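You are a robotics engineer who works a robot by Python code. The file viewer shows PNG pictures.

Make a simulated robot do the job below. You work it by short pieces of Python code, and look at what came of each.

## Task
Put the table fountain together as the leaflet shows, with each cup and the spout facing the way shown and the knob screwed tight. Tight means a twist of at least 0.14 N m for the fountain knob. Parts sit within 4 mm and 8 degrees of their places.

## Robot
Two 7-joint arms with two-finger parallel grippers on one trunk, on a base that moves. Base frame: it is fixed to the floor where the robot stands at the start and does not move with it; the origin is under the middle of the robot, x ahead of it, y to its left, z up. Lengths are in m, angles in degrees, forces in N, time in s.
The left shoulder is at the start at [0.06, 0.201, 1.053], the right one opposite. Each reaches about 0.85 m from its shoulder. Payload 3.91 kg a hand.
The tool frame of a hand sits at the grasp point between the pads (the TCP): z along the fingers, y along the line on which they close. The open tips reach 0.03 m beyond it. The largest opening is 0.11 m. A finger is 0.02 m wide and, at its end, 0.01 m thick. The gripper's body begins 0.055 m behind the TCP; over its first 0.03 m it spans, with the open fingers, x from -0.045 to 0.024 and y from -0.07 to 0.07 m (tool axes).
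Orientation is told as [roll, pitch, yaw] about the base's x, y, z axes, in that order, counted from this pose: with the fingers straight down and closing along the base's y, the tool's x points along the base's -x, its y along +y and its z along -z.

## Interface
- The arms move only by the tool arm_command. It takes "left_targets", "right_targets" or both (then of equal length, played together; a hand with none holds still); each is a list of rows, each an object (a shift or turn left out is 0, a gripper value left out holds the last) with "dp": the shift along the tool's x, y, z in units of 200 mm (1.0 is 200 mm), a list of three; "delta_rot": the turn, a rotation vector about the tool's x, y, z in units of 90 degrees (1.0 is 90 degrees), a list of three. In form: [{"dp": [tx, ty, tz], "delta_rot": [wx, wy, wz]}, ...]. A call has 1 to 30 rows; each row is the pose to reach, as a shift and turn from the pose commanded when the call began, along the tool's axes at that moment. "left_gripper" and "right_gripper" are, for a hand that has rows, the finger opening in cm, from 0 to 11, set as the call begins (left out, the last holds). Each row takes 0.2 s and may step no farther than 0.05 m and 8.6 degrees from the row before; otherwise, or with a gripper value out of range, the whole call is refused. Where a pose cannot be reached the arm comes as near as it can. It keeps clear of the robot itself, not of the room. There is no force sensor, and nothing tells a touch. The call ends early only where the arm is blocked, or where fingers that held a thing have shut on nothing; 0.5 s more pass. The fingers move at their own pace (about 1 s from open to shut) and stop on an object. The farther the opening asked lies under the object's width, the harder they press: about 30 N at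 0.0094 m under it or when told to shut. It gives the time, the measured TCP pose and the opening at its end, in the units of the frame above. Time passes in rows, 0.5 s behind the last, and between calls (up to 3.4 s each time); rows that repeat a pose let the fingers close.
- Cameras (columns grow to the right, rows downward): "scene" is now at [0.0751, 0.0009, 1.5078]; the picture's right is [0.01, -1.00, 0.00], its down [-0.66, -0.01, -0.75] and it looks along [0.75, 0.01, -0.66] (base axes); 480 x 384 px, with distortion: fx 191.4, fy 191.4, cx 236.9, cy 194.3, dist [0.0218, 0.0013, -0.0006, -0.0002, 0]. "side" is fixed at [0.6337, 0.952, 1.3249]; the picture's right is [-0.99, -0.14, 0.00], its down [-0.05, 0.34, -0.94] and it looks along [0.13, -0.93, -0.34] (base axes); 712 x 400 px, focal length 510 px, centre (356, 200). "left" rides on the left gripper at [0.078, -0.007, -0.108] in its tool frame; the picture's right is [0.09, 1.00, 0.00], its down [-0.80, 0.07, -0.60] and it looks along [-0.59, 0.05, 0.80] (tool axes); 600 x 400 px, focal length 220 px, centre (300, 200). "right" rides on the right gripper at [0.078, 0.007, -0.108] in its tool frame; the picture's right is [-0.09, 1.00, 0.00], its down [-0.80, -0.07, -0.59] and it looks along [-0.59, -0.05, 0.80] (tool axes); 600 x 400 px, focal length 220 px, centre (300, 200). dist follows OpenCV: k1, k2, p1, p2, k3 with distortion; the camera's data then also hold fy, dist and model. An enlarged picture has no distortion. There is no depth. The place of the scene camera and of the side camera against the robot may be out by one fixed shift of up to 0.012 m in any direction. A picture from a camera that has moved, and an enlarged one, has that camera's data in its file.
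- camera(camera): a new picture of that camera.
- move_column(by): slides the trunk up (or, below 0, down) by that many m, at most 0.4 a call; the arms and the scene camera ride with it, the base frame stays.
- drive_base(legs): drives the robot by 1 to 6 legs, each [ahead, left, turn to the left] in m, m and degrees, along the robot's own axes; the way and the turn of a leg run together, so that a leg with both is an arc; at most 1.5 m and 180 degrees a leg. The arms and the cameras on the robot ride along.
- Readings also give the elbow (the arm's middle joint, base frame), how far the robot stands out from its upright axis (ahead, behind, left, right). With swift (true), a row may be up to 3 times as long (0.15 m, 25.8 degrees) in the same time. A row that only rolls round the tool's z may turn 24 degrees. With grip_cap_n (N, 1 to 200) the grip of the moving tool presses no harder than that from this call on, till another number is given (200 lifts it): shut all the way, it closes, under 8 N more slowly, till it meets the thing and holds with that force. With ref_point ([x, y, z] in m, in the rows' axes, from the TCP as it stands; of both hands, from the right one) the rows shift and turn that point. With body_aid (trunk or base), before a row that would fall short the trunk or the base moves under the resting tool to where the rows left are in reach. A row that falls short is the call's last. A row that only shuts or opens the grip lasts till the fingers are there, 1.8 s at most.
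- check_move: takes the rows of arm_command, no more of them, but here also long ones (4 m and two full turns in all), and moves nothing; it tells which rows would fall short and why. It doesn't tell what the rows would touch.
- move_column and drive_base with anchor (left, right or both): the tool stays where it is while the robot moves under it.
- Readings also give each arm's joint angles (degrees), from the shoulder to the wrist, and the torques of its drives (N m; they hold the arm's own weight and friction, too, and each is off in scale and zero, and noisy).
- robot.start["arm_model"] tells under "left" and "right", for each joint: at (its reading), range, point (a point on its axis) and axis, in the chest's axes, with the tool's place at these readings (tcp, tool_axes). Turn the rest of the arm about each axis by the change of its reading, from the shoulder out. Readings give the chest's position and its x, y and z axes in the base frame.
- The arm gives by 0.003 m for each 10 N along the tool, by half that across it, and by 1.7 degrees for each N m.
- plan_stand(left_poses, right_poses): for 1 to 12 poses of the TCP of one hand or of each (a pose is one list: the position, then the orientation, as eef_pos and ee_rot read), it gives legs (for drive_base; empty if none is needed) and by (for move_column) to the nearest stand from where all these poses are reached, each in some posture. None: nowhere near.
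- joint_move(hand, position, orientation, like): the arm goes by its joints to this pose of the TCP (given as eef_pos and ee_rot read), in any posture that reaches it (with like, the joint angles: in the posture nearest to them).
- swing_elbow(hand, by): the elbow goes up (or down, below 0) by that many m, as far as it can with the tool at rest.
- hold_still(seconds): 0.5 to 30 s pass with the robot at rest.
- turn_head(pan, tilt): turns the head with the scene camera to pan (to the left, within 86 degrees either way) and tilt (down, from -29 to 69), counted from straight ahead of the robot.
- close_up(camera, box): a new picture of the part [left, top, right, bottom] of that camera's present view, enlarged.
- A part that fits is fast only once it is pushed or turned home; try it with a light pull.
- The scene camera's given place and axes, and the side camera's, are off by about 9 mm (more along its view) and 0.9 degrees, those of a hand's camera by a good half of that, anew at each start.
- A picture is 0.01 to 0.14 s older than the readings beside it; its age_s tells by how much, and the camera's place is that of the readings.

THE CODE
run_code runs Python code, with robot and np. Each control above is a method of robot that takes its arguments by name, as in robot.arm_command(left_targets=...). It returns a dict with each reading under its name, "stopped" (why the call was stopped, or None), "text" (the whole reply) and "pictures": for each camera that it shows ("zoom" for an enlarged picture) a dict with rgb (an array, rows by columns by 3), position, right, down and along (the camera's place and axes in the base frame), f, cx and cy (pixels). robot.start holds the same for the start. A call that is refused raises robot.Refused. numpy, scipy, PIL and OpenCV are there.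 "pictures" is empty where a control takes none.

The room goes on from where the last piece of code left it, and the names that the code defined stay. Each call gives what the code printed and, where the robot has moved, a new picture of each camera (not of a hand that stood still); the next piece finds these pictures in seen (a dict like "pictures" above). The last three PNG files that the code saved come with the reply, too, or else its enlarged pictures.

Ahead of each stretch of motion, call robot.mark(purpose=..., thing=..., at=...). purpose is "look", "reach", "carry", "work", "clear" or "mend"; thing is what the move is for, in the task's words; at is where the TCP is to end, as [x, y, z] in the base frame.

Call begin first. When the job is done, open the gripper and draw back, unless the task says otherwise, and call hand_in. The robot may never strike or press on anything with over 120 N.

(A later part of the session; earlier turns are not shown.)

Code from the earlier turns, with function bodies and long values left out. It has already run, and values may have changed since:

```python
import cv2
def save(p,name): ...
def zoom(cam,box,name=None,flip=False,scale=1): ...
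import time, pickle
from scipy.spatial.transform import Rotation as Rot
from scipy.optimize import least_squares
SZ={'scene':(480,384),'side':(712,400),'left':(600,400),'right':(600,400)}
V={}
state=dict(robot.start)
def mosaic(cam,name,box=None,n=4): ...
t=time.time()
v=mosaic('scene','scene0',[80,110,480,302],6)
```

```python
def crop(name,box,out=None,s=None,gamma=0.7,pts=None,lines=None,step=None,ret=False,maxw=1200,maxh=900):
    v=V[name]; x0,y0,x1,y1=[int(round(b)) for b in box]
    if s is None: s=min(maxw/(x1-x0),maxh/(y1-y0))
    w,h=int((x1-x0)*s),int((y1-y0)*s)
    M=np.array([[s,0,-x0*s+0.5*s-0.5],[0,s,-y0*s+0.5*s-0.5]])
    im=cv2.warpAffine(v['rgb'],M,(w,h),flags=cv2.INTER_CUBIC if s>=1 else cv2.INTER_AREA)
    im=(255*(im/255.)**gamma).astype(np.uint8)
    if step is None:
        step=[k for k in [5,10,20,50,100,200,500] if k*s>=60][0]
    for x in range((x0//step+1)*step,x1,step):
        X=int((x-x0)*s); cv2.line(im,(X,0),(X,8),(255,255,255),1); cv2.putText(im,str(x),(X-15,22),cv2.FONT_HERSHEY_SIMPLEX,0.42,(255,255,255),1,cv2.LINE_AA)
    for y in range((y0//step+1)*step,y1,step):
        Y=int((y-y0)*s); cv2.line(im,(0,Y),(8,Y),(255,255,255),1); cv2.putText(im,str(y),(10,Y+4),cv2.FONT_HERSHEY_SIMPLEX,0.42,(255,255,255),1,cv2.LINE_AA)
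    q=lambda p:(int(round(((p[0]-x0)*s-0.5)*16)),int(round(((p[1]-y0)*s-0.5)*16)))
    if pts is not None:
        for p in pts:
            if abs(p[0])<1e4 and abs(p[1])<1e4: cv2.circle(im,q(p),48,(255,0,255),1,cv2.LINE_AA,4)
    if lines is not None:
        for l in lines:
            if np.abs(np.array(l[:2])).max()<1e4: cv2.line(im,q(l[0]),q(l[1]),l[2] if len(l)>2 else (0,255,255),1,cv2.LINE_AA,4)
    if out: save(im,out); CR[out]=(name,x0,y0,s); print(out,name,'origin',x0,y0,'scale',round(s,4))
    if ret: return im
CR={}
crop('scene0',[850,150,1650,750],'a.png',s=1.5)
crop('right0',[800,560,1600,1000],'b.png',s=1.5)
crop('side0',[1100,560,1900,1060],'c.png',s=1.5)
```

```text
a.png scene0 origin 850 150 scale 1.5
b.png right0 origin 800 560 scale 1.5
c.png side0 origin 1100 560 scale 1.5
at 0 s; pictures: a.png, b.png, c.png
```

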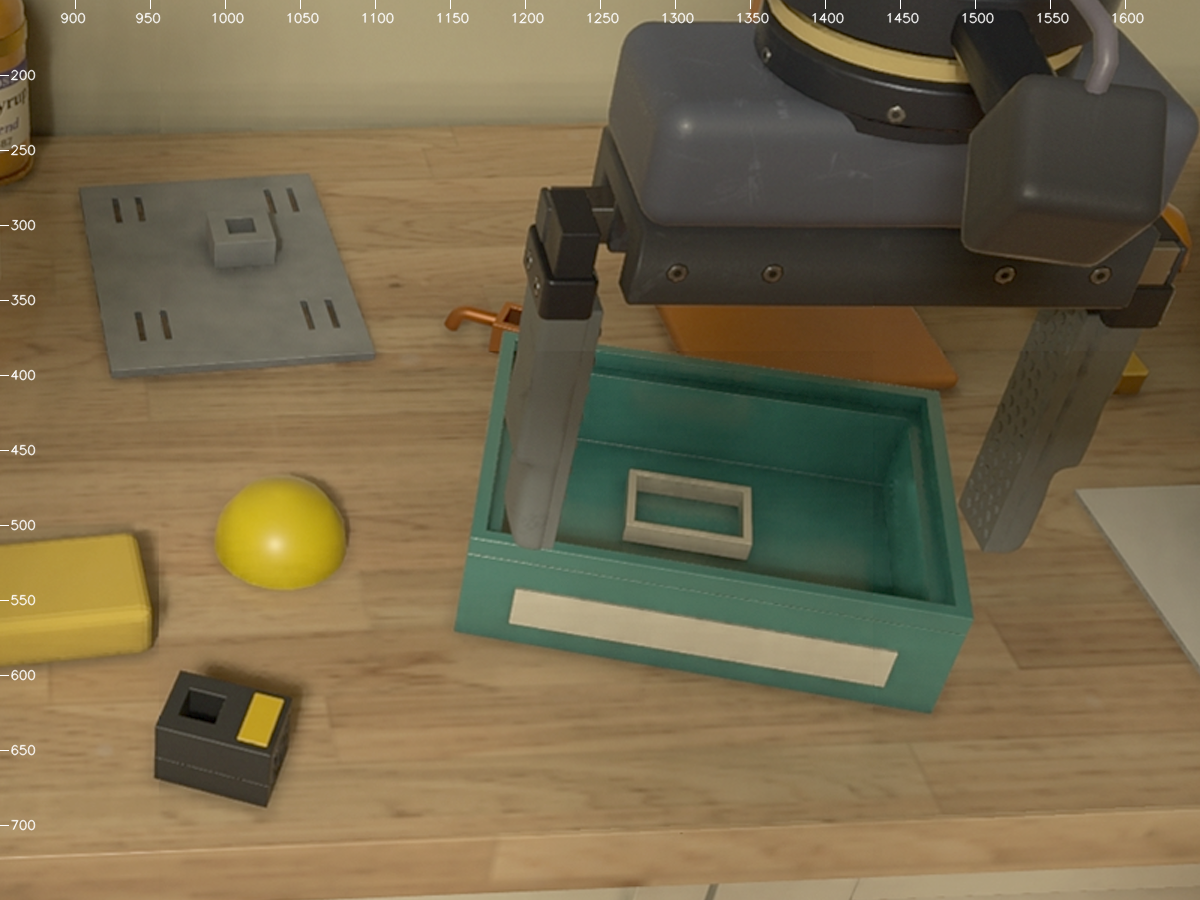

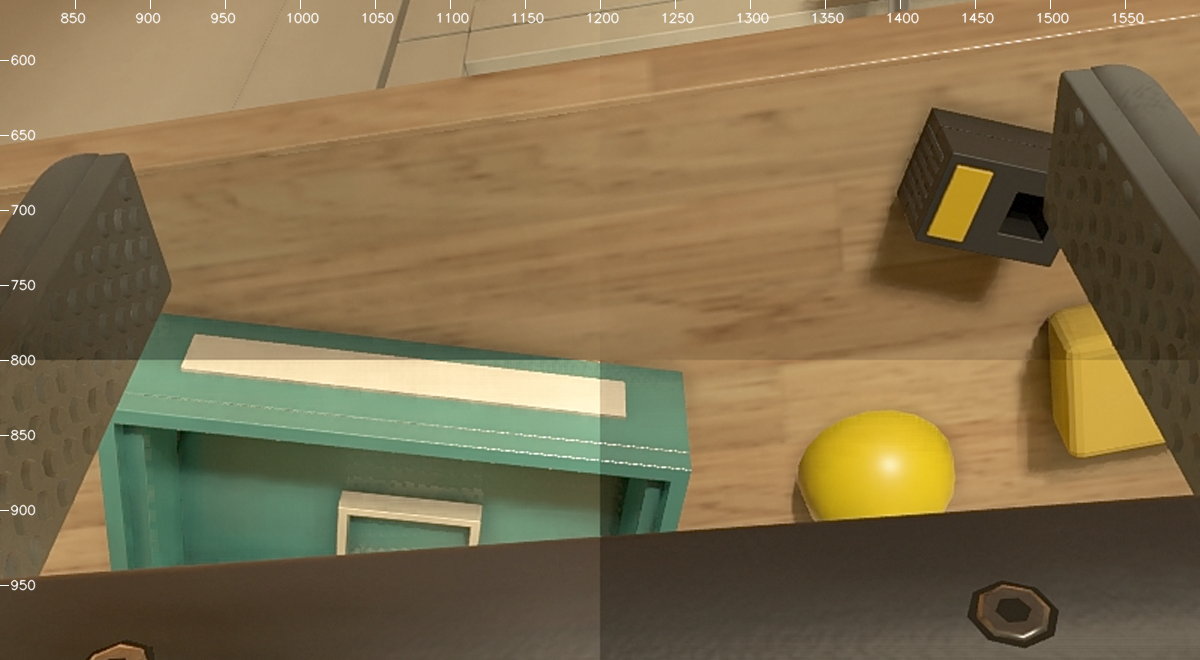

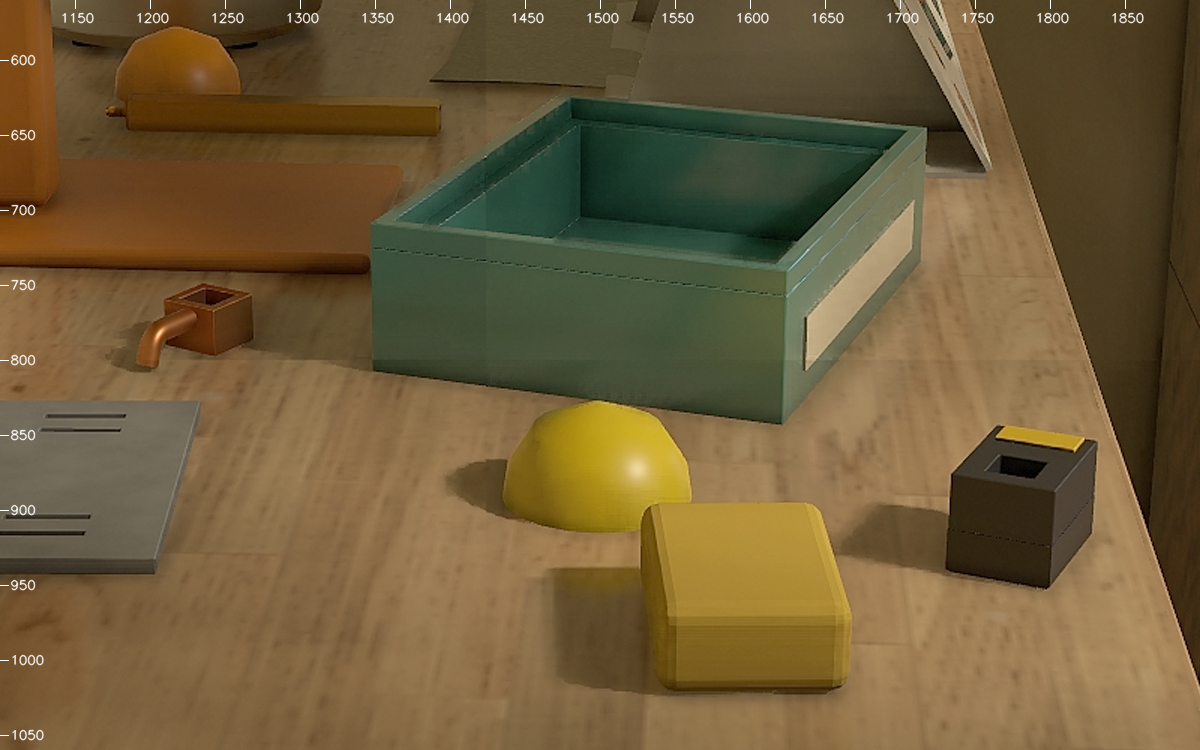

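```python
OBS={}
def ob(cr,**kw):
    name,x0,y0,s=CR[cr] if isinstance(cr,str) else cr
    for k,(u,v) in kw.items(): OBS[(name,k)]=(x0+u/s,y0+v/s)
ob('a.png',bFLt=(470,538),bFRt=(973,618),bBRt=(938,392),bBLt=(504,333),bFLb=(455,630),bFRb=(931,712),lTL=(515,589),lTR=(897,653),lBL=(509,623),lBR=(884,686),
   pBLt=(180,671),pBRt=(294,696),pFLt=(156,724),pFRt=(275,754),pFLb=(155,777),pFRb=(266,806),yBL=(256,692),yBR=(284,698),yFR=(267,746),yFL=(237,739),
   fBLt=(629,470),fBRt=(751,487),fFRt=(751,544),fFLt=(625,524),cBLt=(79,188),cBRt=(309,174),cFRt=(375,353),cFLt=(112,372),stand=(1076,490))
ob('b.png',bFLt=(691,470),bFLb=(682,372),lTL=(625,416),lBL=(625,381),lTR=(181,369),lBR=(195,335),pFRb=(932,108),pFRt=(952,152),pBRt=(917,239),pBLt=(1050,266),
   yFR=(958,166),yFL=(993,172),yBL=(962,242),yBR=(928,235),fFRt=(339,505),fFLt=(481,519))
ob('c.png',bBLt=(372,223),bFLt=(786,270),bFRt=(927,128),bBRt=(564,97),bBLb=(374,370),bFLb=(782,423),lTL=(806,318),lBL=(806,370),lTR=(914,200),lBR=(911,249),
   pBLt=(951,475),pFLt=(1056,491),pFRt=(1098,440),pBRt=(999,426),pBLb=(947,570),pFLb=(1048,587),yBL=(996,438),yBR=(1005,427),yFR=(1084,438),yFL=(1076,449),cFRt=(201,401),cFLt=(156,560))
crop('left0',[50,620,900,1180],'a.png',s=1.4)
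crop('side0',[2040,0,2640,480],'b.png',s=1.8,gamma=0.55)
crop('scene0',[100,100,900,700],'c.png',s=1.5)
```

```text
a.png left0 origin 50 620 scale 1.4
b.png side0 origin 2040 0 scale 1.8
c.png scene0 origin 100 100 scale 1.5
at 0 s; pictures: a.png, b.png, c.png
```

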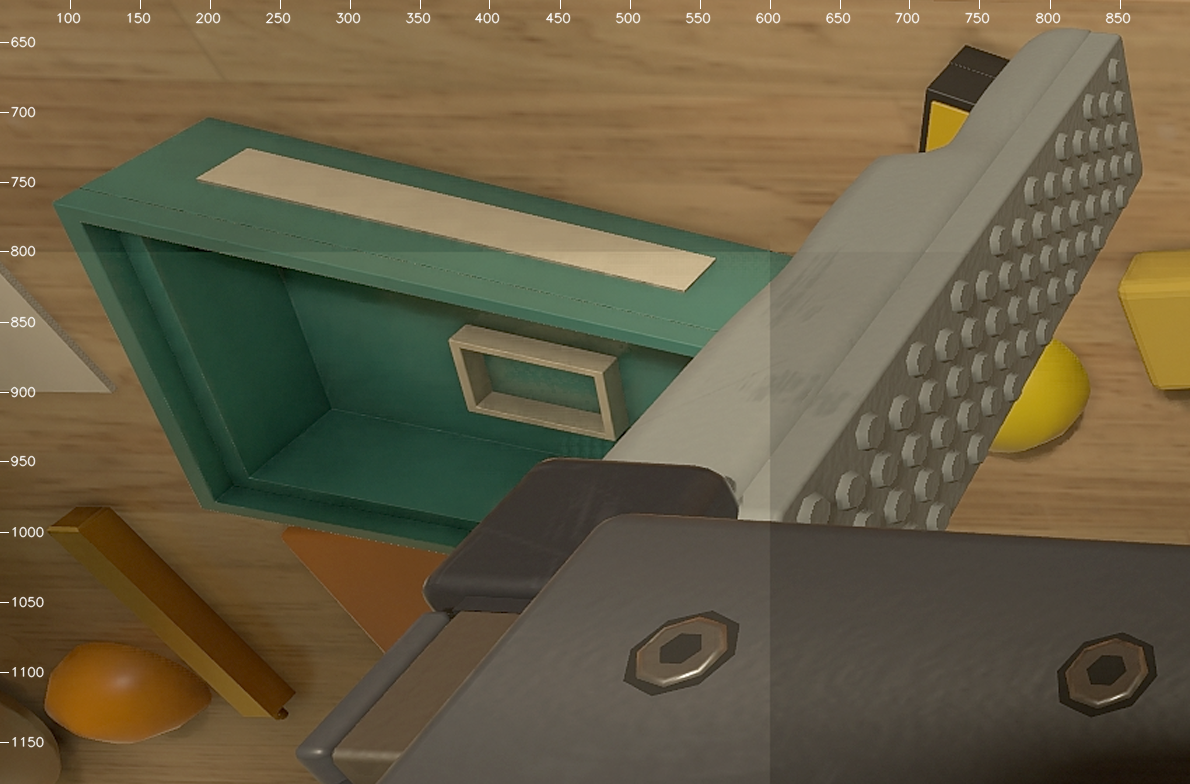

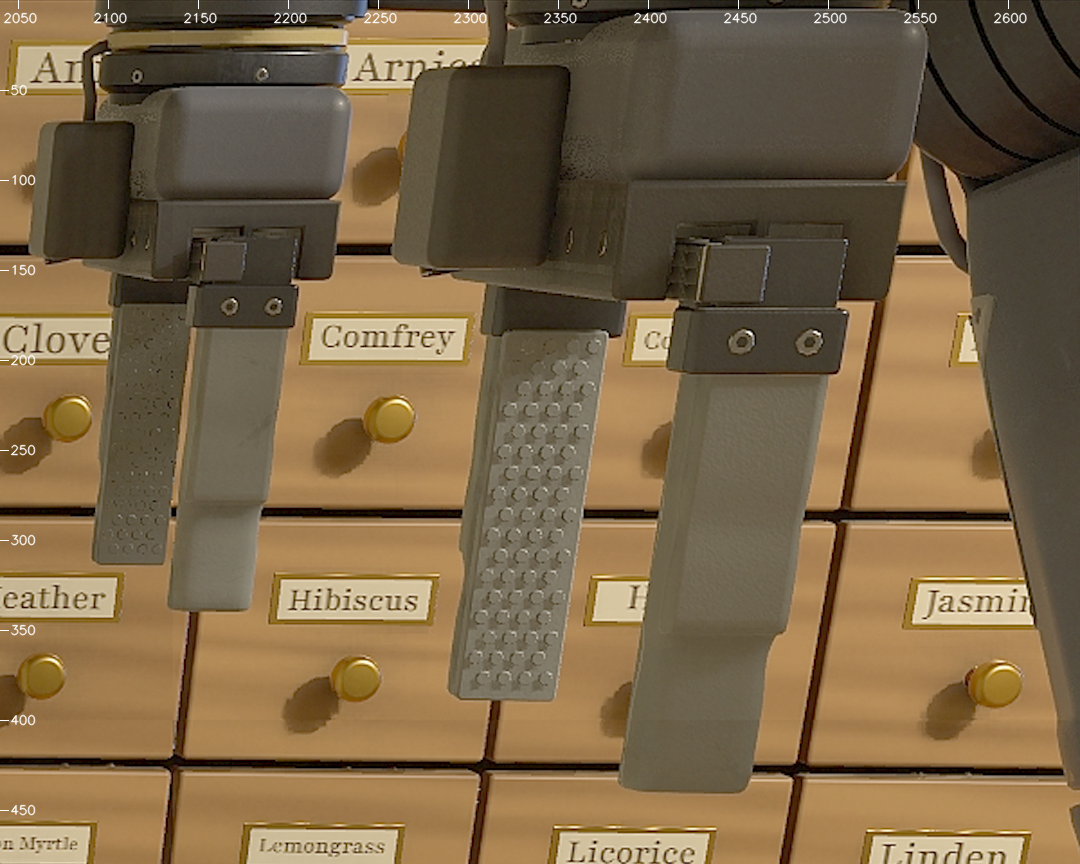

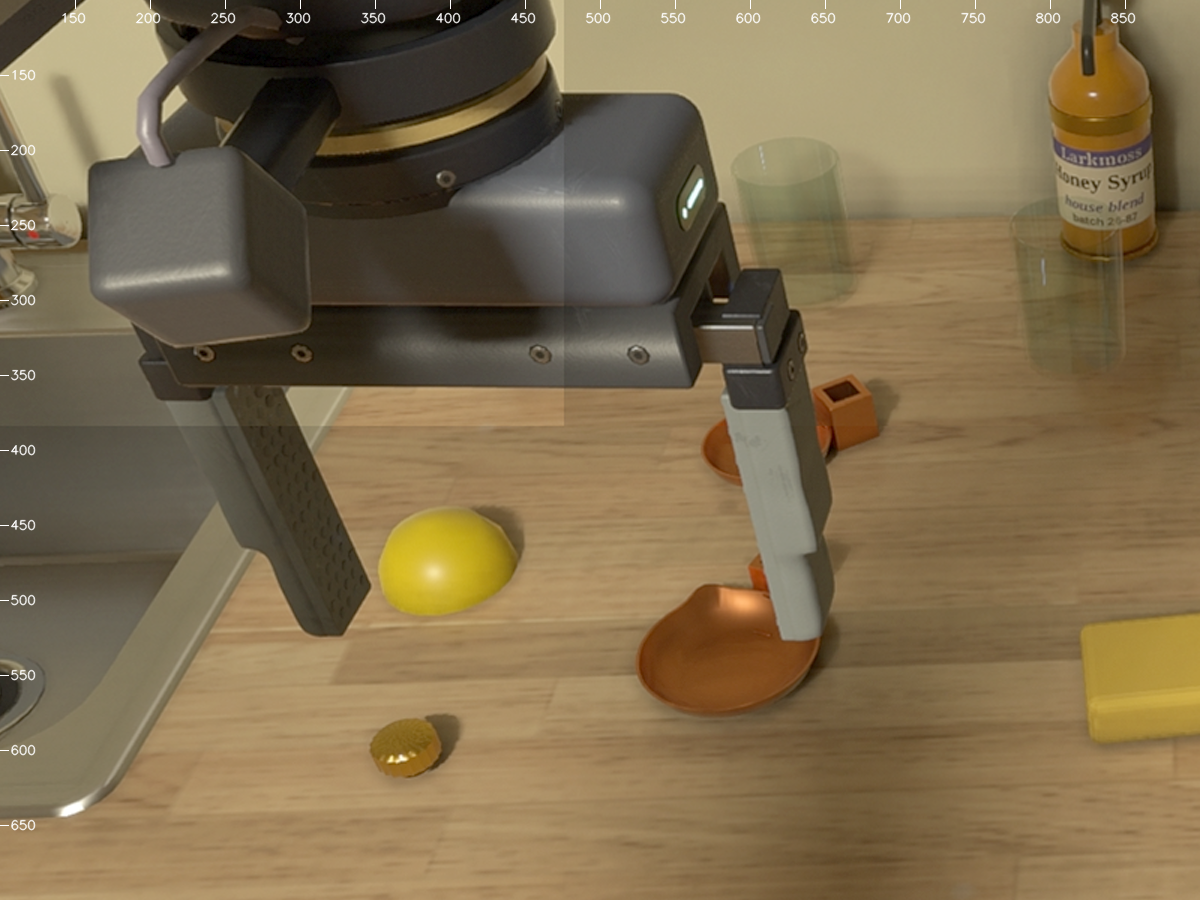

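```python
ob('a.png',bFRt=(53,203),bFRb=(209,117),bBRt=(203,507),lTR=(197,179),lBR=(246,149),lBL=(715,258),lTL=(684,290),fFRt=(449,339),fBRt=(469,410),fBLt=(614,440),fFLt=(605,371),pFRb=(966,45),pFRt=(927,90),yFR=(931,101),stand=(113,392))
# hand points: L/R + finger tip inner corner: t(+/-y)(+/-x); screws s1..s4 from -y to +y
ob('a.png',L_tmp=(1121,36),L_tmm=(1142,175),L_s1=(681,648),L_s2=(1107,670))
ob('b.png',L_tmm=(460,699),L_tmp=(555,701),R_tmm=(97,564),R_tmp=(164,565))
ob('c.png',L_tpp=(343,636),L_tpm=(371,587),L_s4=(203,353),L_s3=(301,353.5),L_s2=(540,354),L_s1=(639,354.5),m1=(816,386),m2=(853,374),m3=(871,395),m4=(833,408))
ob(('scene0',850,150,1.5),R_tmp=(982,552),R_tmm=(959,506),R_s4=(677,272),R_s3=(772,273),R_s2=(1005,274.5),R_s1=(1101,275))
crop('left0',[1150,620,2000,1220],'a.png',s=1.4)
crop('right0',[550,560,1150,1100],'b.png',s=1.6)
crop('right0',[1400,560,2400,1160],'c.png',s=1.2)
```

```text
a.png left0 origin 1150 620 scale 1.4
b.png right0 origin 550 560 scale 1.6
c.png right0 origin 1400 560 scale 1.2
at 0 s; pictures: a.png, b.png, c.png
```

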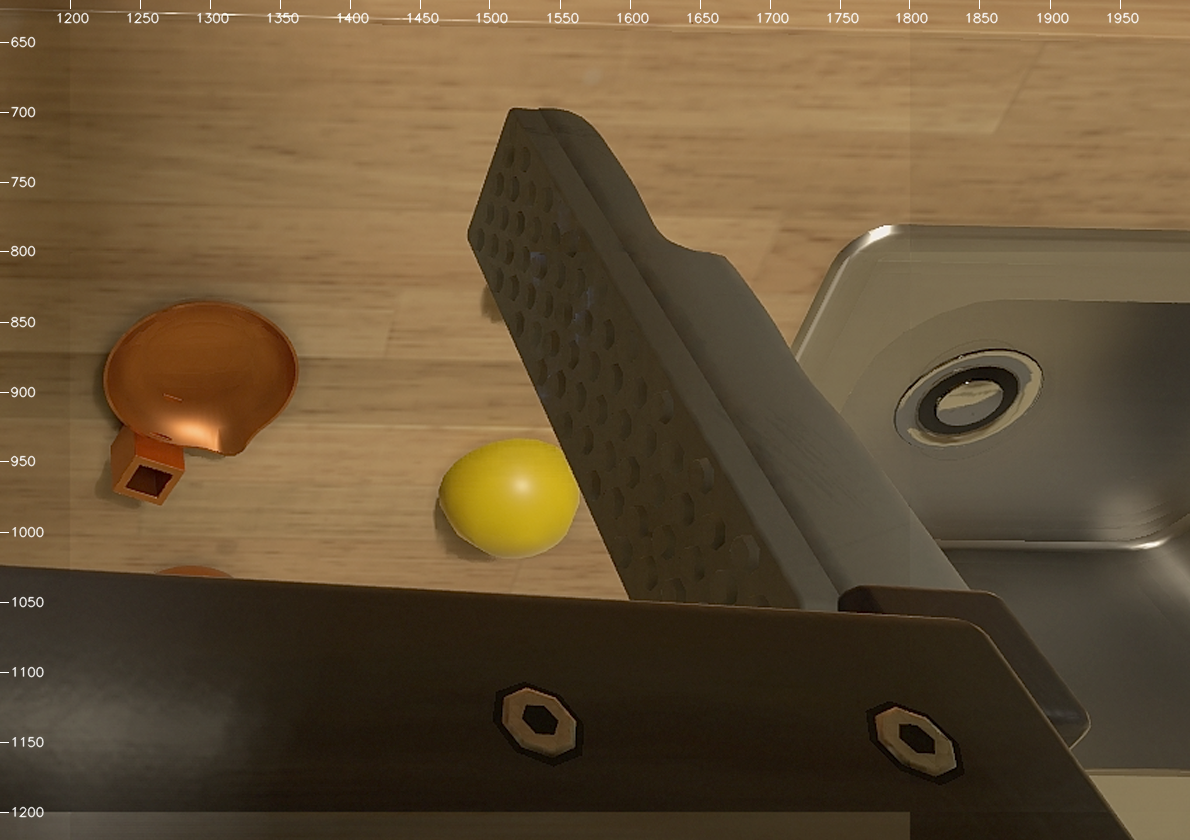

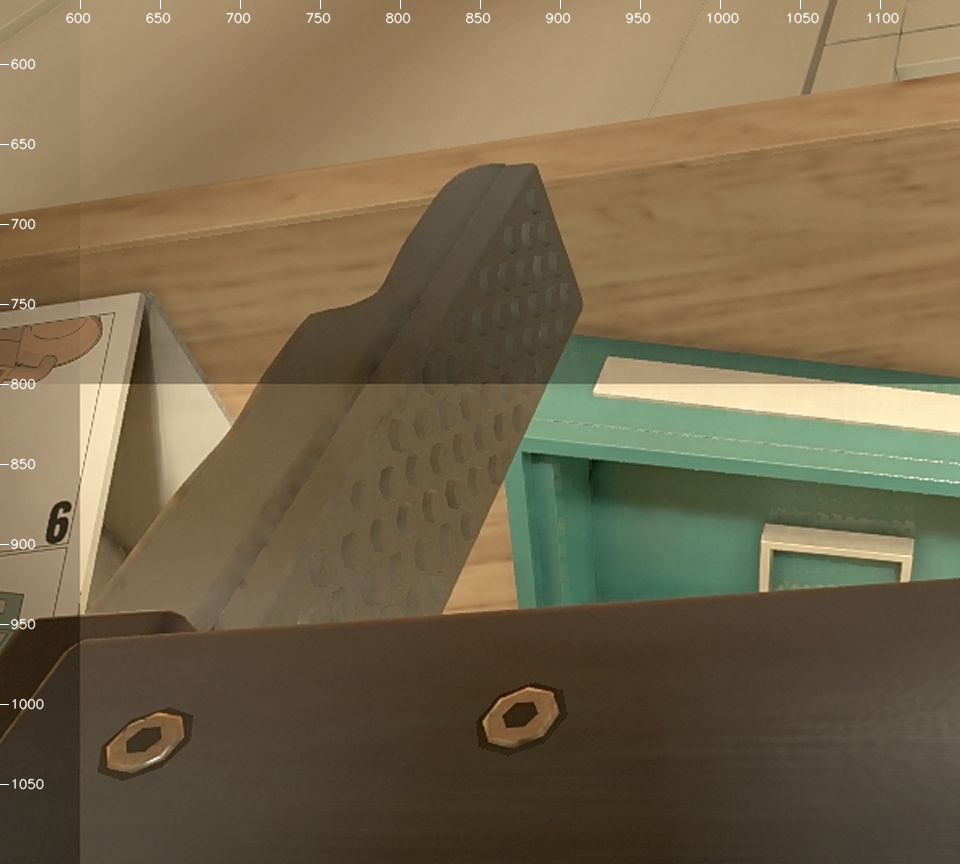

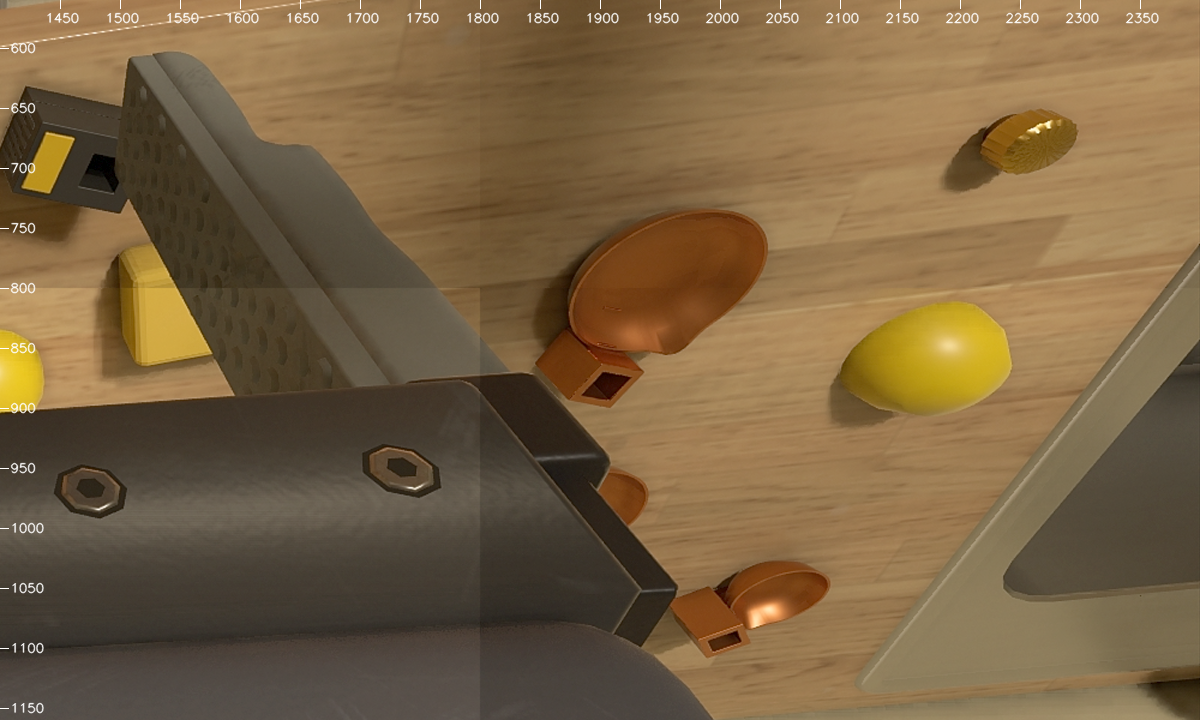

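```python
ob('a.png',L_tpp=(510,108),L_tpm=(467,237),L_s3=(540,719),L_s4=(917,739),g1=(135,456),g2=(184,471),g3=(161,505),g4=(113,490))
ob('b.png',R_tmp=(537,164),R_tmm=(583,305),R_s1=(143.5,740),R_s2=(520,714))
ob('c.png',R_tpp=(129,58),R_s3=(91,488),R_s4=(402,467),g1=(600,362),g2=(643,371),g3=(612,407),g4=(571,398),k1=(700,637),k2=(743,624),k3=(750,644),k4=(708,657))
crop('side0',[900,1040,1700,1300],'a.png',s=1.5)
crop('side0',[480,1240,880,1520],'b.png',s=3)
crop('side0',[780,720,1320,980],'c.png',s=2.2)
```

```text
a.png side0 origin 900 1040 scale 1.5
b.png side0 origin 480 1240 scale 3
c.png side0 origin 780 720 scale 2.2
at 0 s; pictures: a.png, b.png, c.png
```

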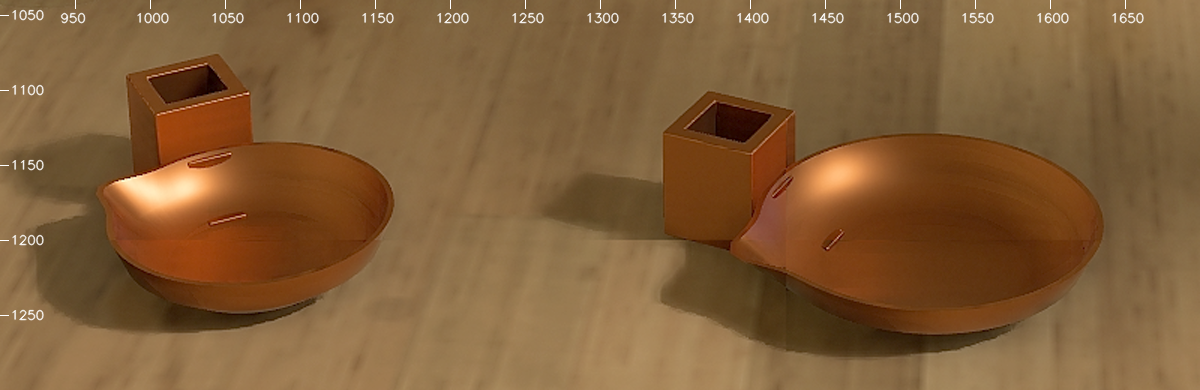

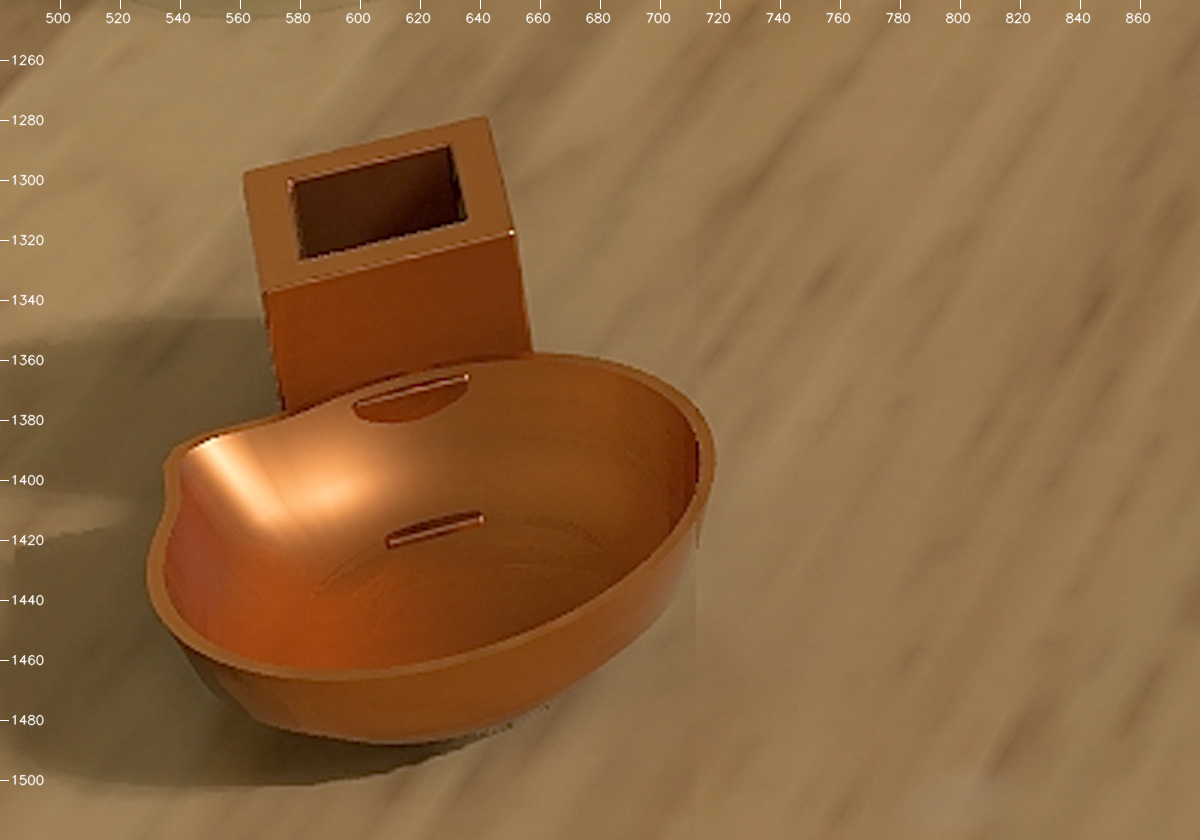

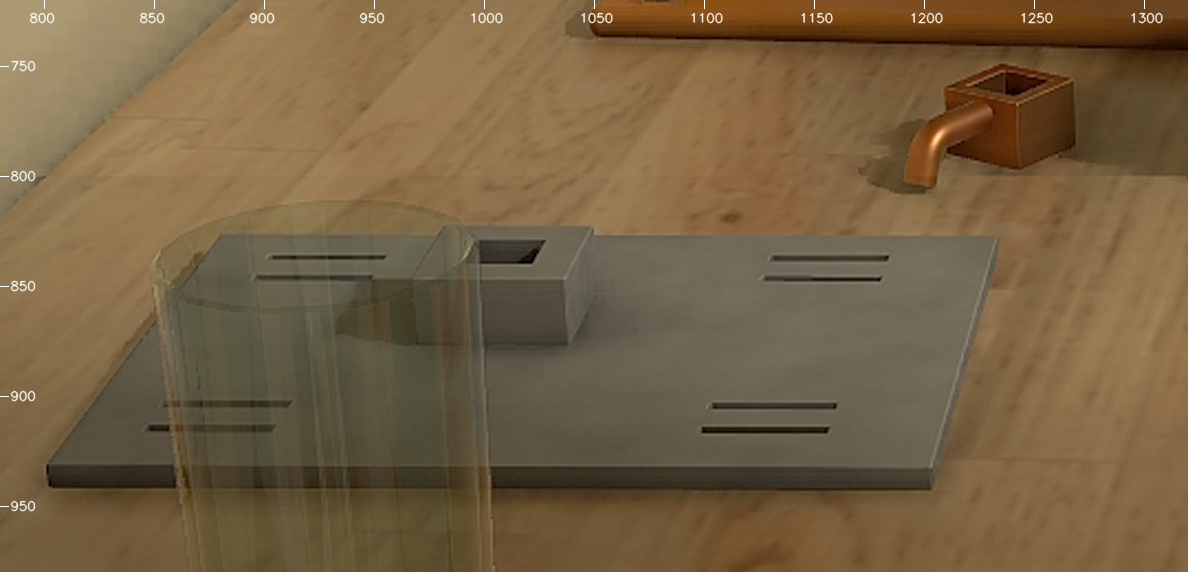

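```python
ob('a.png',g1=(795,111),g2=(751,154),g3=(664,134),g4=(708,92),m1=(156,114),m2=(126,74),m3=(218,54),m4=(249,92))
ob('b.png',k1=(486,116),k2=(514,232),k3=(262,291),k4=(243,173))
ob('c.png',cBLt=(47,465),cBRt=(221,235),cFRt=(997,237),cFLt=(932,468))
R0=np.diag([-1.,1,-1])
def rpy2R(r): return Rot.from_euler('xyz',r,degrees=True).as_matrix()@R0
def R2rpy(R): return Rot.from_matrix(R@R0).as_euler('xyz',degrees=True)
def toolpose(st,h): return np.array(st[h+'_eef_pos']),rpy2R(st[h+'_ee_rot'])
CAMS=['scene','side','left','right']
DC={c:np.zeros(6) for c in CAMS}; DV={}
def campose(name,DC_=None,DV_=None):
    v=V[name]; d=(DC_ or DC)[v['cam']]
    dv=(DV if DV_ is None else DV_).get(name)
    if dv is not None: d=d+dv
    return v['pos']+v['R']@d[:3], v['R']@Rot.from_rotvec(d[3:]).as_matrix()
def proj(name,P,cp=None):
    v=V[name]; p,R=cp or campose(name); q=(np.asarray(P)-p)@R
    return np.stack([v['cx']+v['f']*q[...,0]/q[...,2],v['cy']+v['f']*q[...,1]/q[...,2]],-1)
def ray(name,uv):
    v=V[name]; p,R=campose(name); d=R@np.array([(uv[0]-v['cx'])/v['f'],(uv[1]-v['cy'])/v['f'],1]); return p,d/np.linalg.norm(d)
def onz(name,uv,z):
    p,d=ray(name,uv); return p+d*(z-p[2])/d[2]
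def tri(obs):
    A=np.zeros((3,3));b=np.zeros(3)
    for n,uv in obs:
        p,d=ray(n,uv); M=np.eye(3)-np.outer(d,d); A+=M;b+=M@p
    return np.linalg.solve(A,b)
def c2m(cr,u,v):
    name,x0,y0,s=CR[cr]; return name,(x0+u/s,y0+v/s)
HP=np.array([0.0105,0.0,0.03,0.024,-0.062,0.058,0.032]) # half width, pad offset, tip z, screw x,z,y1,y2
def handpt(k,hp,gap):
    if k[0]=='t':
        sy=1 if k[1]=='p' else -1; sx=1 if k[2]=='p' else -1
        return np.array([sx*hp[0],sy*(gap/2+hp[1]),hp[2]])
    return np.array([hp[3],{'1':-hp[5],'2':-hp[6],'3':hp[6],'4':hp[5]}[k[1]],hp[4]])
PT={}
SAMEZ=[['bFLt','bFRt','bBLt','bBRt'],['bFLb','bFRb','pFLb','pFRb'],['cBLt','cBRt','cFLt','cFRt'],['pBLt','pBRt','pFLt','pFRt'],['fBLt','fBRt','fFLt','fFRt'],['lTL','lTR'],['lBL','lBR']]
def BA(verbose=True,thr=2.0):
    global HP
    names=sorted({k for (_,k) in OBS if k[1]!='_'}); names=[k for k in names if sum(1 for (n,kk) in OBS if kk==k)>=2]
    views=sorted({n for n,_ in OBS})
    P0=[tri([(n,uv) for (n,kk),uv in OBS.items() if kk==k]) for k in names]
    items=[(n,k,np.array(uv)) for (n,k),uv in OBS.items() if k in names or k[1]=='_']
    HP0=np.array([0.0105,0.0,0.03,0.024,-0.062,0.058,0.032])
    nv=len(views)
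    x0=np.concatenate([np.concatenate([DC[c] for c in CAMS]),HP,np.zeros(6*nv),np.ravel(P0)])
    tp={(n,h):toolpose(V[n]['state'],h) for n in views for h in('left','right')}
    def un(x): return {c:x[6*i:6*i+6] for i,c in enumerate(CAMS)},x[24:31],{n:x[31+6*i:37+6*i] for i,n in enumerate(views)},dict(zip(names,x[31+6*nv:].reshape(-1,3)))
    def res(x):
        dc,hp,dv,P=un(x); cps={n:campose(n,dc,dv) for n in views}; r=[]
        for n,k,uv in items:
            if k[1]=='_':
                h='left' if k[0]=='L' else 'right'; p,R=tp[(n,h)]; X=p+R@handpt(k[2:],hp,V[n]['state'][h+'_finger_gap']); s=2.5 if k[2]=='t' else 1.0
            else: X=P[k]; s=1.0
            r.append((proj(n,X,cps[n])-uv)/s)
        for c in CAMS:
            s=1 if c in('scene','side') else 0.55
            r.append(dc[c][:3]/(0.007*s)); r.append(dc[c][3:]/np.radians(0.6*s))
        for n in views:
            s=0.01 if V[n]['cam']=='side' else 1
            r.append(dv[n][:3]/(0.0003*s)); r.append(dv[n][3:]/np.radians(0.06*s))
        r.append((hp-HP0)/np.array([.002,.001,.002,.005,.01,.01,.01]))
        for g in SAMEZ:
            z=np.array([P[k][2] for k in g if k in P]); r.append((z-z.mean())/0.0003)
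        return np.concatenate(r)
    s=least_squares(res,x0,x_scale=1e-3,loss='soft_l1',f_scale=2)
    dc,HP,dv,P=un(s.x); DC.update(dc); DV.update(dv); PT.update(P)
    r=res(s.x)[:2*len(items)].reshape(-1,2)
    sd=np.sqrt(np.diag(np.linalg.inv(s.jac.T@s.jac)))
    if verbose:
        print('rms',np.sqrt((r**2).mean()))
        for (n,k,uv),e in zip(items,r):
            if np.linalg.norm(e)>thr: print('  ',n,k,e.round(1))
        for i,c in enumerate(CAMS): print(c,DC[c][:3]*1000,np.degrees(DC[c][3:]),'sd',sd[6*i:6*i+3]*1000,np.degrees(sd[6*i+3:6*i+6]))
        print('HP',HP,sd[24:31])
    return dict(zip(names,sd[31+6*nv:].reshape(-1,3)))
sd=BA()
for k in PT: print(k,PT[k],sd[k])
```

```text
rms 0.4810951784698177
   scene0 pFRt [-2.4  0.5]
   scene0 m1 [-0.3  2.1]
scene [-10.0254   1.3906   0.8435] [-0.6657 -0.2076 -0.0076] sd [0.7171 1.6174 1.3096] [0.1423 0.0967 0.0683]
side [-2.1803  5.6853  0.3609] [0.4    0.1777 0.1865] sd [2.0746 2.0475 3.0011] [0.0742 0.0948 0.1151]
left [ 2.5889 -3.4882  4.4696] [ 0.2943 -0.0194  0.023 ] sd [0.317  1.0669 1.4849] [0.1404 0.0816 0.0715]
right [ 1.2367  1.7494 -6.0216] [-0.29    0.1121  0.3797] sd [0.3271 1.071  1.4892] [0.1448 0.0918 0.0761]
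HP [ 0.0096  0.0009  0.0296  0.024  -0.0648  0.046   0.0252] [0.0002 0.0003 0.0016 0.0005 0.0017 0.0001 0.0001]
bBLt [ 0.8342 -0.1775  0.9721] [0.0018 0.0012 0.002 ]
bBRt [ 0.7825 -0.3894  0.972 ] [0.0016 0.0013 0.002 ]
bFLb [ 0.6708 -0.1378  0.9116] [0.0013 0.0007 0.002 ]
bFLt [ 0.671  -0.1376  0.9721] [0.0012 0.0007 0.002 ]
bFRb [ 0.6188 -0.3496  0.9116] [0.0013 0.0012 0.002 ]
bFRt [ 0.6192 -0.3502  0.9721] [0.0011 0.0011 0.002 ]
cBLt [1.074  0.0574 0.9165] [0.0027 0.0012 0.0023]
cBRt [ 1.0932 -0.0946  0.9165] [0.0027 0.0014 0.0023]
cFLt [0.8727 0.0322 0.9164] [0.0019 0.001  0.0023]
cFRt [ 0.8919 -0.1194  0.9164] [0.002  0.0012 0.0023]
fBLt [ 0.7724 -0.2399  0.9285] [0.0019 0.0012 0.0022]
fBRt [ 0.7588 -0.2991  0.9284] [0.0018 0.0013 0.0022]
fFLt [ 0.7292 -0.2286  0.9284] [0.0016 0.001  0.0021]
fFRt [ 0.7151 -0.2883  0.9285] [0.0016 0.0011 0.0021]
g1 [0.729  0.2511 0.9402] [0.0015 0.0008 0.002 ]
g2 [0.7371 0.2751 0.9402] [0.0015 0.0008 0.0021]
g3 [0.7606 0.268  0.9406] [0.0016 0.0008 0.0021]
g4 [0.7527 0.2443 0.9405] [0.0016 0.0008 0.0021]
k1 [0.9758 0.4018 0.941 ] [0.0024 0.0012 0.0023]
k2 [0.9621 0.4223 0.9408] [0.0024 0.0013 0.0023]
k3 [0.9835 0.4361 0.9407] [0.0025 0.0013 0.0023]
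k4 [0.997  0.4157 0.9409] [0.0025 0.0013 0.0023]
lBL [ 0.663  -0.161   0.9247] [0.0013 0.0007 0.002 ]
lBR [ 0.6236 -0.3266  0.9246] [0.0012 0.001  0.002 ]
lTL [ 0.6636 -0.1612  0.946 ] [0.0012 0.0007 0.002 ]
lTR [ 0.6237 -0.3264  0.9461] [0.0012 0.001  0.002 ]
m1 [0.8937 0.2732 0.9399] [0.0021 0.0011 0.0023]
m2 [0.9082 0.2543 0.9406] [0.0022 0.0011 0.0023]
m3 [0.8874 0.2401 0.9407] [0.0021 0.001  0.0022]
m4 [0.873  0.2592 0.9404] [0.002  0.001  0.0022]
pBLt [ 0.6099 -0.0037  0.9461] [0.0011 0.0006 0.0019]
pBRt [ 0.5935 -0.0524  0.9462] [0.0011 0.0006 0.0019]
pFLb [0.5769 0.0072 0.9118] [0.0011 0.0007 0.0019]
pFLt [0.5765 0.0072 0.9463] [0.0011 0.0007 0.0019]
pFRb [ 0.5605 -0.0414  0.9117] [0.0011 0.0005 0.0019]
pFRt [ 0.5605 -0.0418  0.9462] [0.001  0.0005 0.0019]
stand [ 0.7777 -0.479   0.9121] [0.0023 0.0024 0.0025]
yBL [ 0.5951 -0.0365  0.9477] [0.0011 0.0006 0.0019]
yBR [ 0.5916 -0.0485  0.9473] [0.0011 0.0006 0.0019]
yFL [ 0.5682 -0.0277  0.9479] [0.001  0.0005 0.0019]
yFR [ 0.5648 -0.04    0.9474] [0.001  0.0005 0.0019]
at 0 s; pictures: none, as the robot has not moved
```

```python
crop('side0',[850,0,1900,820],'a.png',s=1.1,gamma=0.55)
crop('left0',[0,0,1600,700],'b.png',s=0.75,gamma=0.5)
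v=mosaic('scene','scene0w',None,2)
crop('scene0w',[0,0,v['rgb'].shape[1],v['rgb'].shape[0]],'c.png',s=1.2,gamma=0.5)
```

```text
a.png side0 origin 850 0 scale 1.1
b.png left0 origin 0 0 scale 0.75
c.png scene0w origin 0 0 scale 1.2
at 0 s; pictures: a.png, b.png, c.png
```

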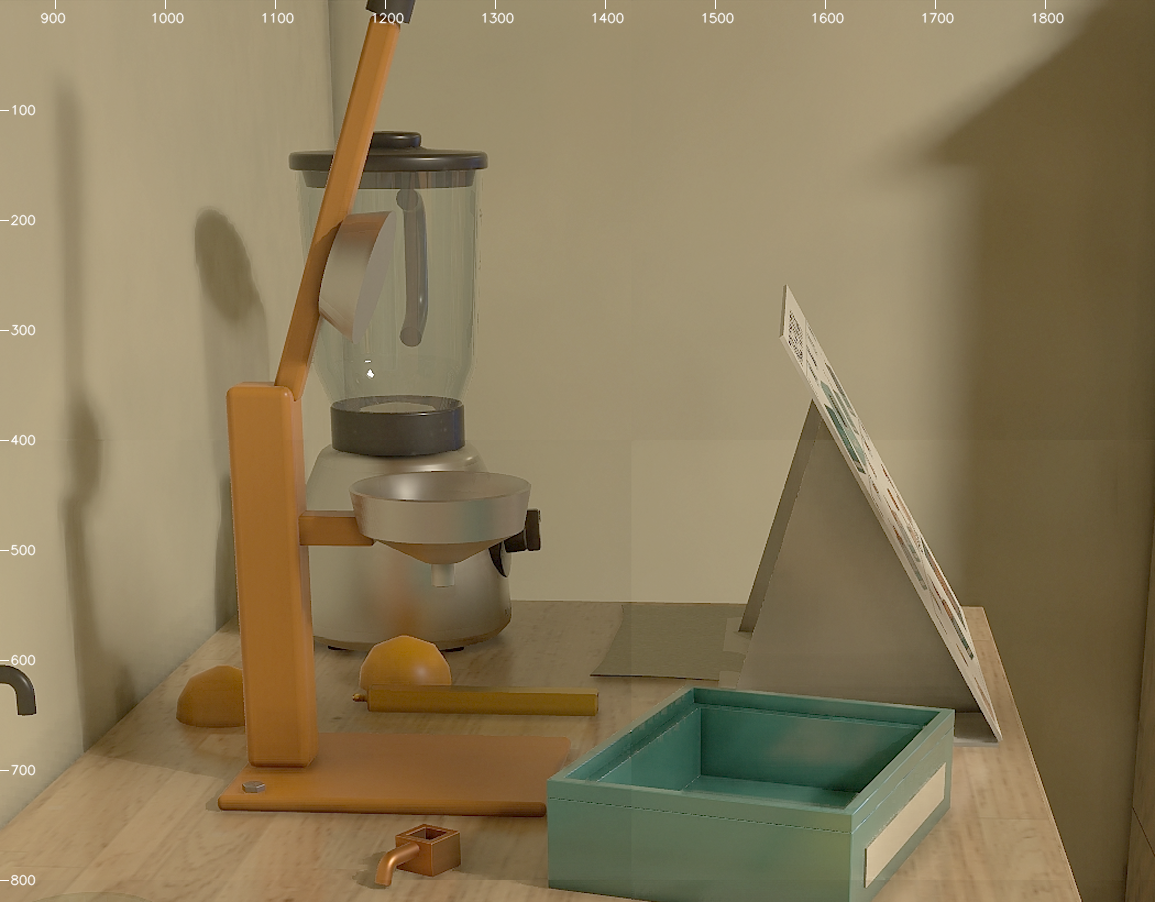

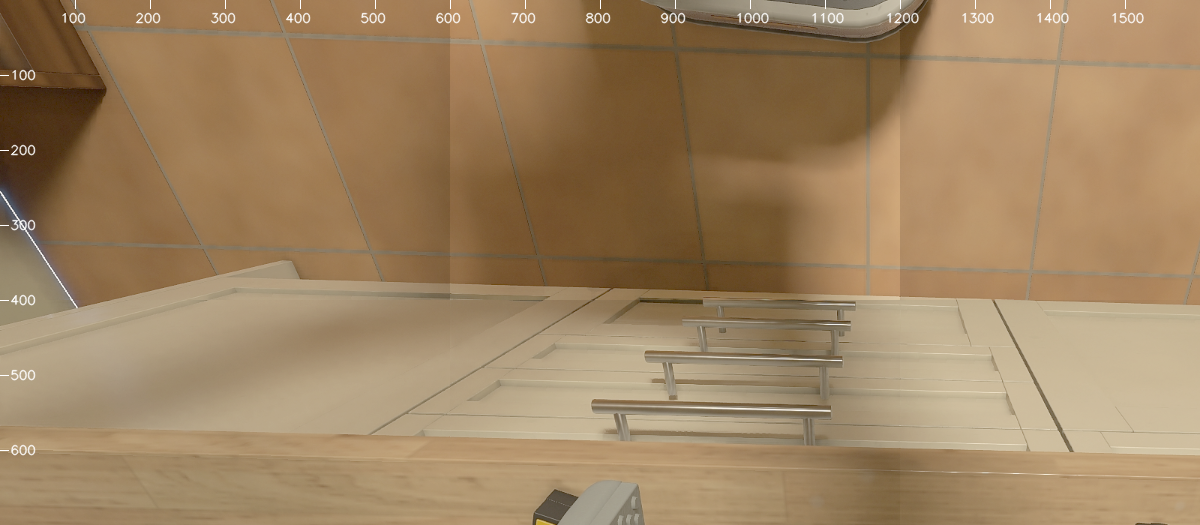

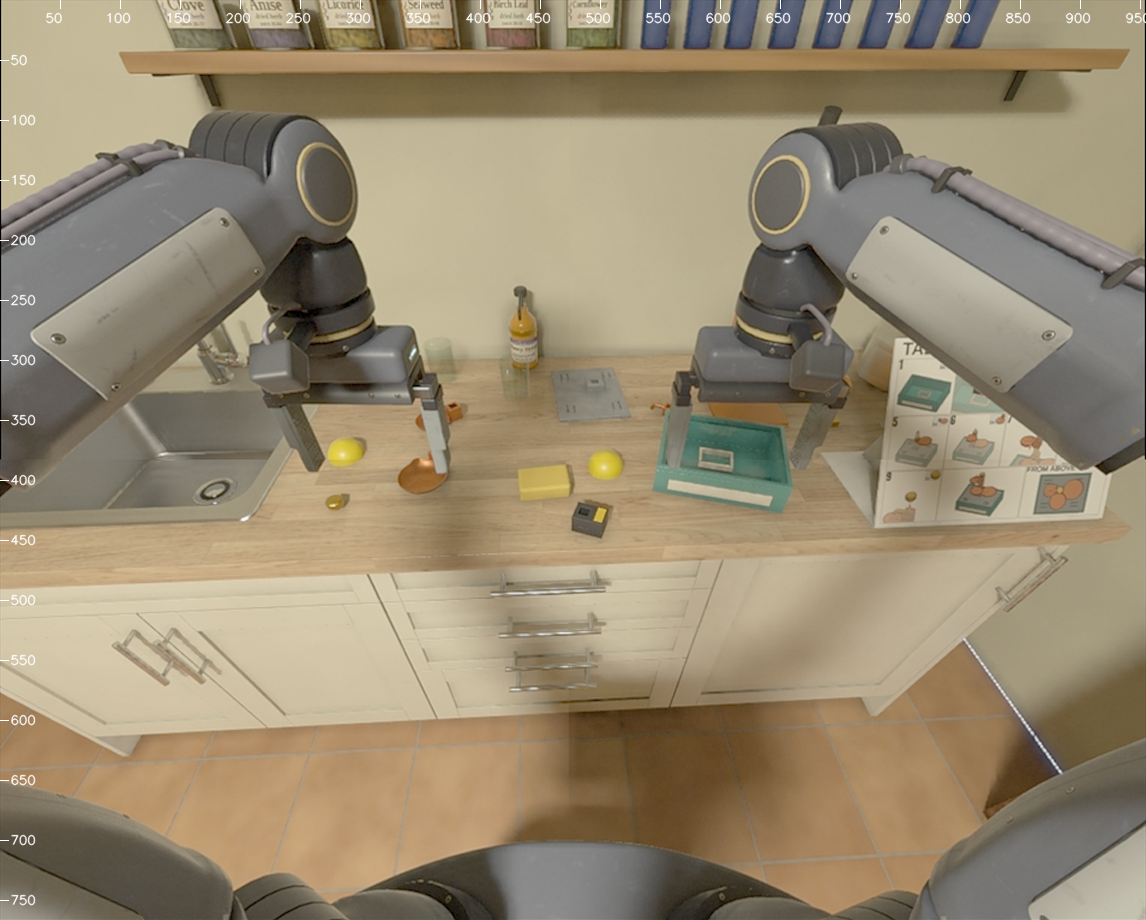

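```python
TZ=0.9117
A=lambda u,v:c2m('a.png',u,v); B=lambda u,v:c2m('b.png',u,v); C=lambda u,v:c2m('c.png',u,v)
print('counter edge',onz(*C(200,563),TZ),onz(*C(570,546),TZ),onz(*C(1100,527),TZ),onz(*A(1081,900),TZ),onz(*A(983,607),TZ))
print('handles',tri([B(592,406),C(610,585)]),tri([B(831,412),C(491,592)]),tri([B(856,306),C(510,690)]),tri([B(703,302),C(596,685)]))
print('leaflet top near',tri([A(783,335),C(894,337)]),'bottom',onz(*A(1001,741),TZ),onz(*C(875,527),TZ),onz(*C(1103,517),TZ))
print('press base',onz(*A(219,808),TZ),onz(*A(546,815),TZ),onz(*A(570,738),TZ+.01),'col',onz(*A(248,766),TZ+.01),onz(*A(310,766),TZ+.01))
print('wall',onz(*A(0,830),TZ),onz(*A(230,622),TZ),onz(*C(600,356),TZ))
print('riser',onz(*A(369,711),TZ),onz(*A(597,715),TZ))
print('orange',onz(*A(405,683),TZ),'blender',onz(*A(400,650),TZ))
print('cabinet corner',onz(*B(106,90),0))
for z in [0,.1,.2,.3]: print(z,onz(*B(800,36),z),onz(*B(925,0),z))
crop('right0',[1000,0,1700,200],'a.png',s=1.5,gamma=0.5)
crop('side0',[2300,0,2848,1600],'b.png',s=0.55,gamma=0.5)
crop('scene0',[1500,100,2369,720],'c.png',s=1.3,gamma=0.6)
```

```text
counter edge [0.5071 0.5805 0.9117] [0.545  0.0097 0.9117] [ 0.592  -0.8643  0.9117] [ 0.5497 -0.1932  0.9117] [ 0.5926 -0.9125  0.9117]
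handles [ 0.5468 -0.0587  0.7947] [0.5274 0.1458 0.8055] [0.5319 0.1459 0.3998] [ 0.5407 -0.0526  0.4122]
leaflet top near [ 0.7345 -0.4766  1.1763] bottom [ 0.5858 -0.501   0.9117] [ 0.5888 -0.4939  0.9117] [ 0.6142 -0.8877  0.9117]
press base [ 1.0558 -0.292   0.9117] [ 0.8579 -0.3035  0.9117] [ 0.8648 -0.4369  0.9217] col [ 1.0541 -0.348   0.9217] [ 1.0157 -0.3529  0.9217]
wall [ 1.17   -0.2342  0.9117] [ 1.2005 -0.7793  0.9117] [ 1.1575 -0.0654  0.9117]
riser [ 1.0206 -0.5224  0.9117] [ 0.8614 -0.532   0.9117]
orange [ 1.0136 -0.6022  0.9117] blender [ 1.0408 -0.7019  0.9117]
cabinet corner [ 0.399  -1.0859  0.    ]
0 [0.2363 0.0245 0.    ] [0.1783 0.2129 0.    ]
0.1 [0.2429 0.0366 0.1   ] [0.1892 0.2109 0.1   ]
0.2 [0.2495 0.0486 0.2   ] [0.2001 0.2089 0.2   ]
0.3 [0.256  0.0607 0.3   ] [0.211  0.2069 0.3   ]
a.png right0 origin 1000 0 scale 1.5
b.png side0 origin 2300 0 scale 0.55
c.png scene0 origin 1500 100 scale 1.3
at 0 s; pictures: a.png, b.png, c.png
```

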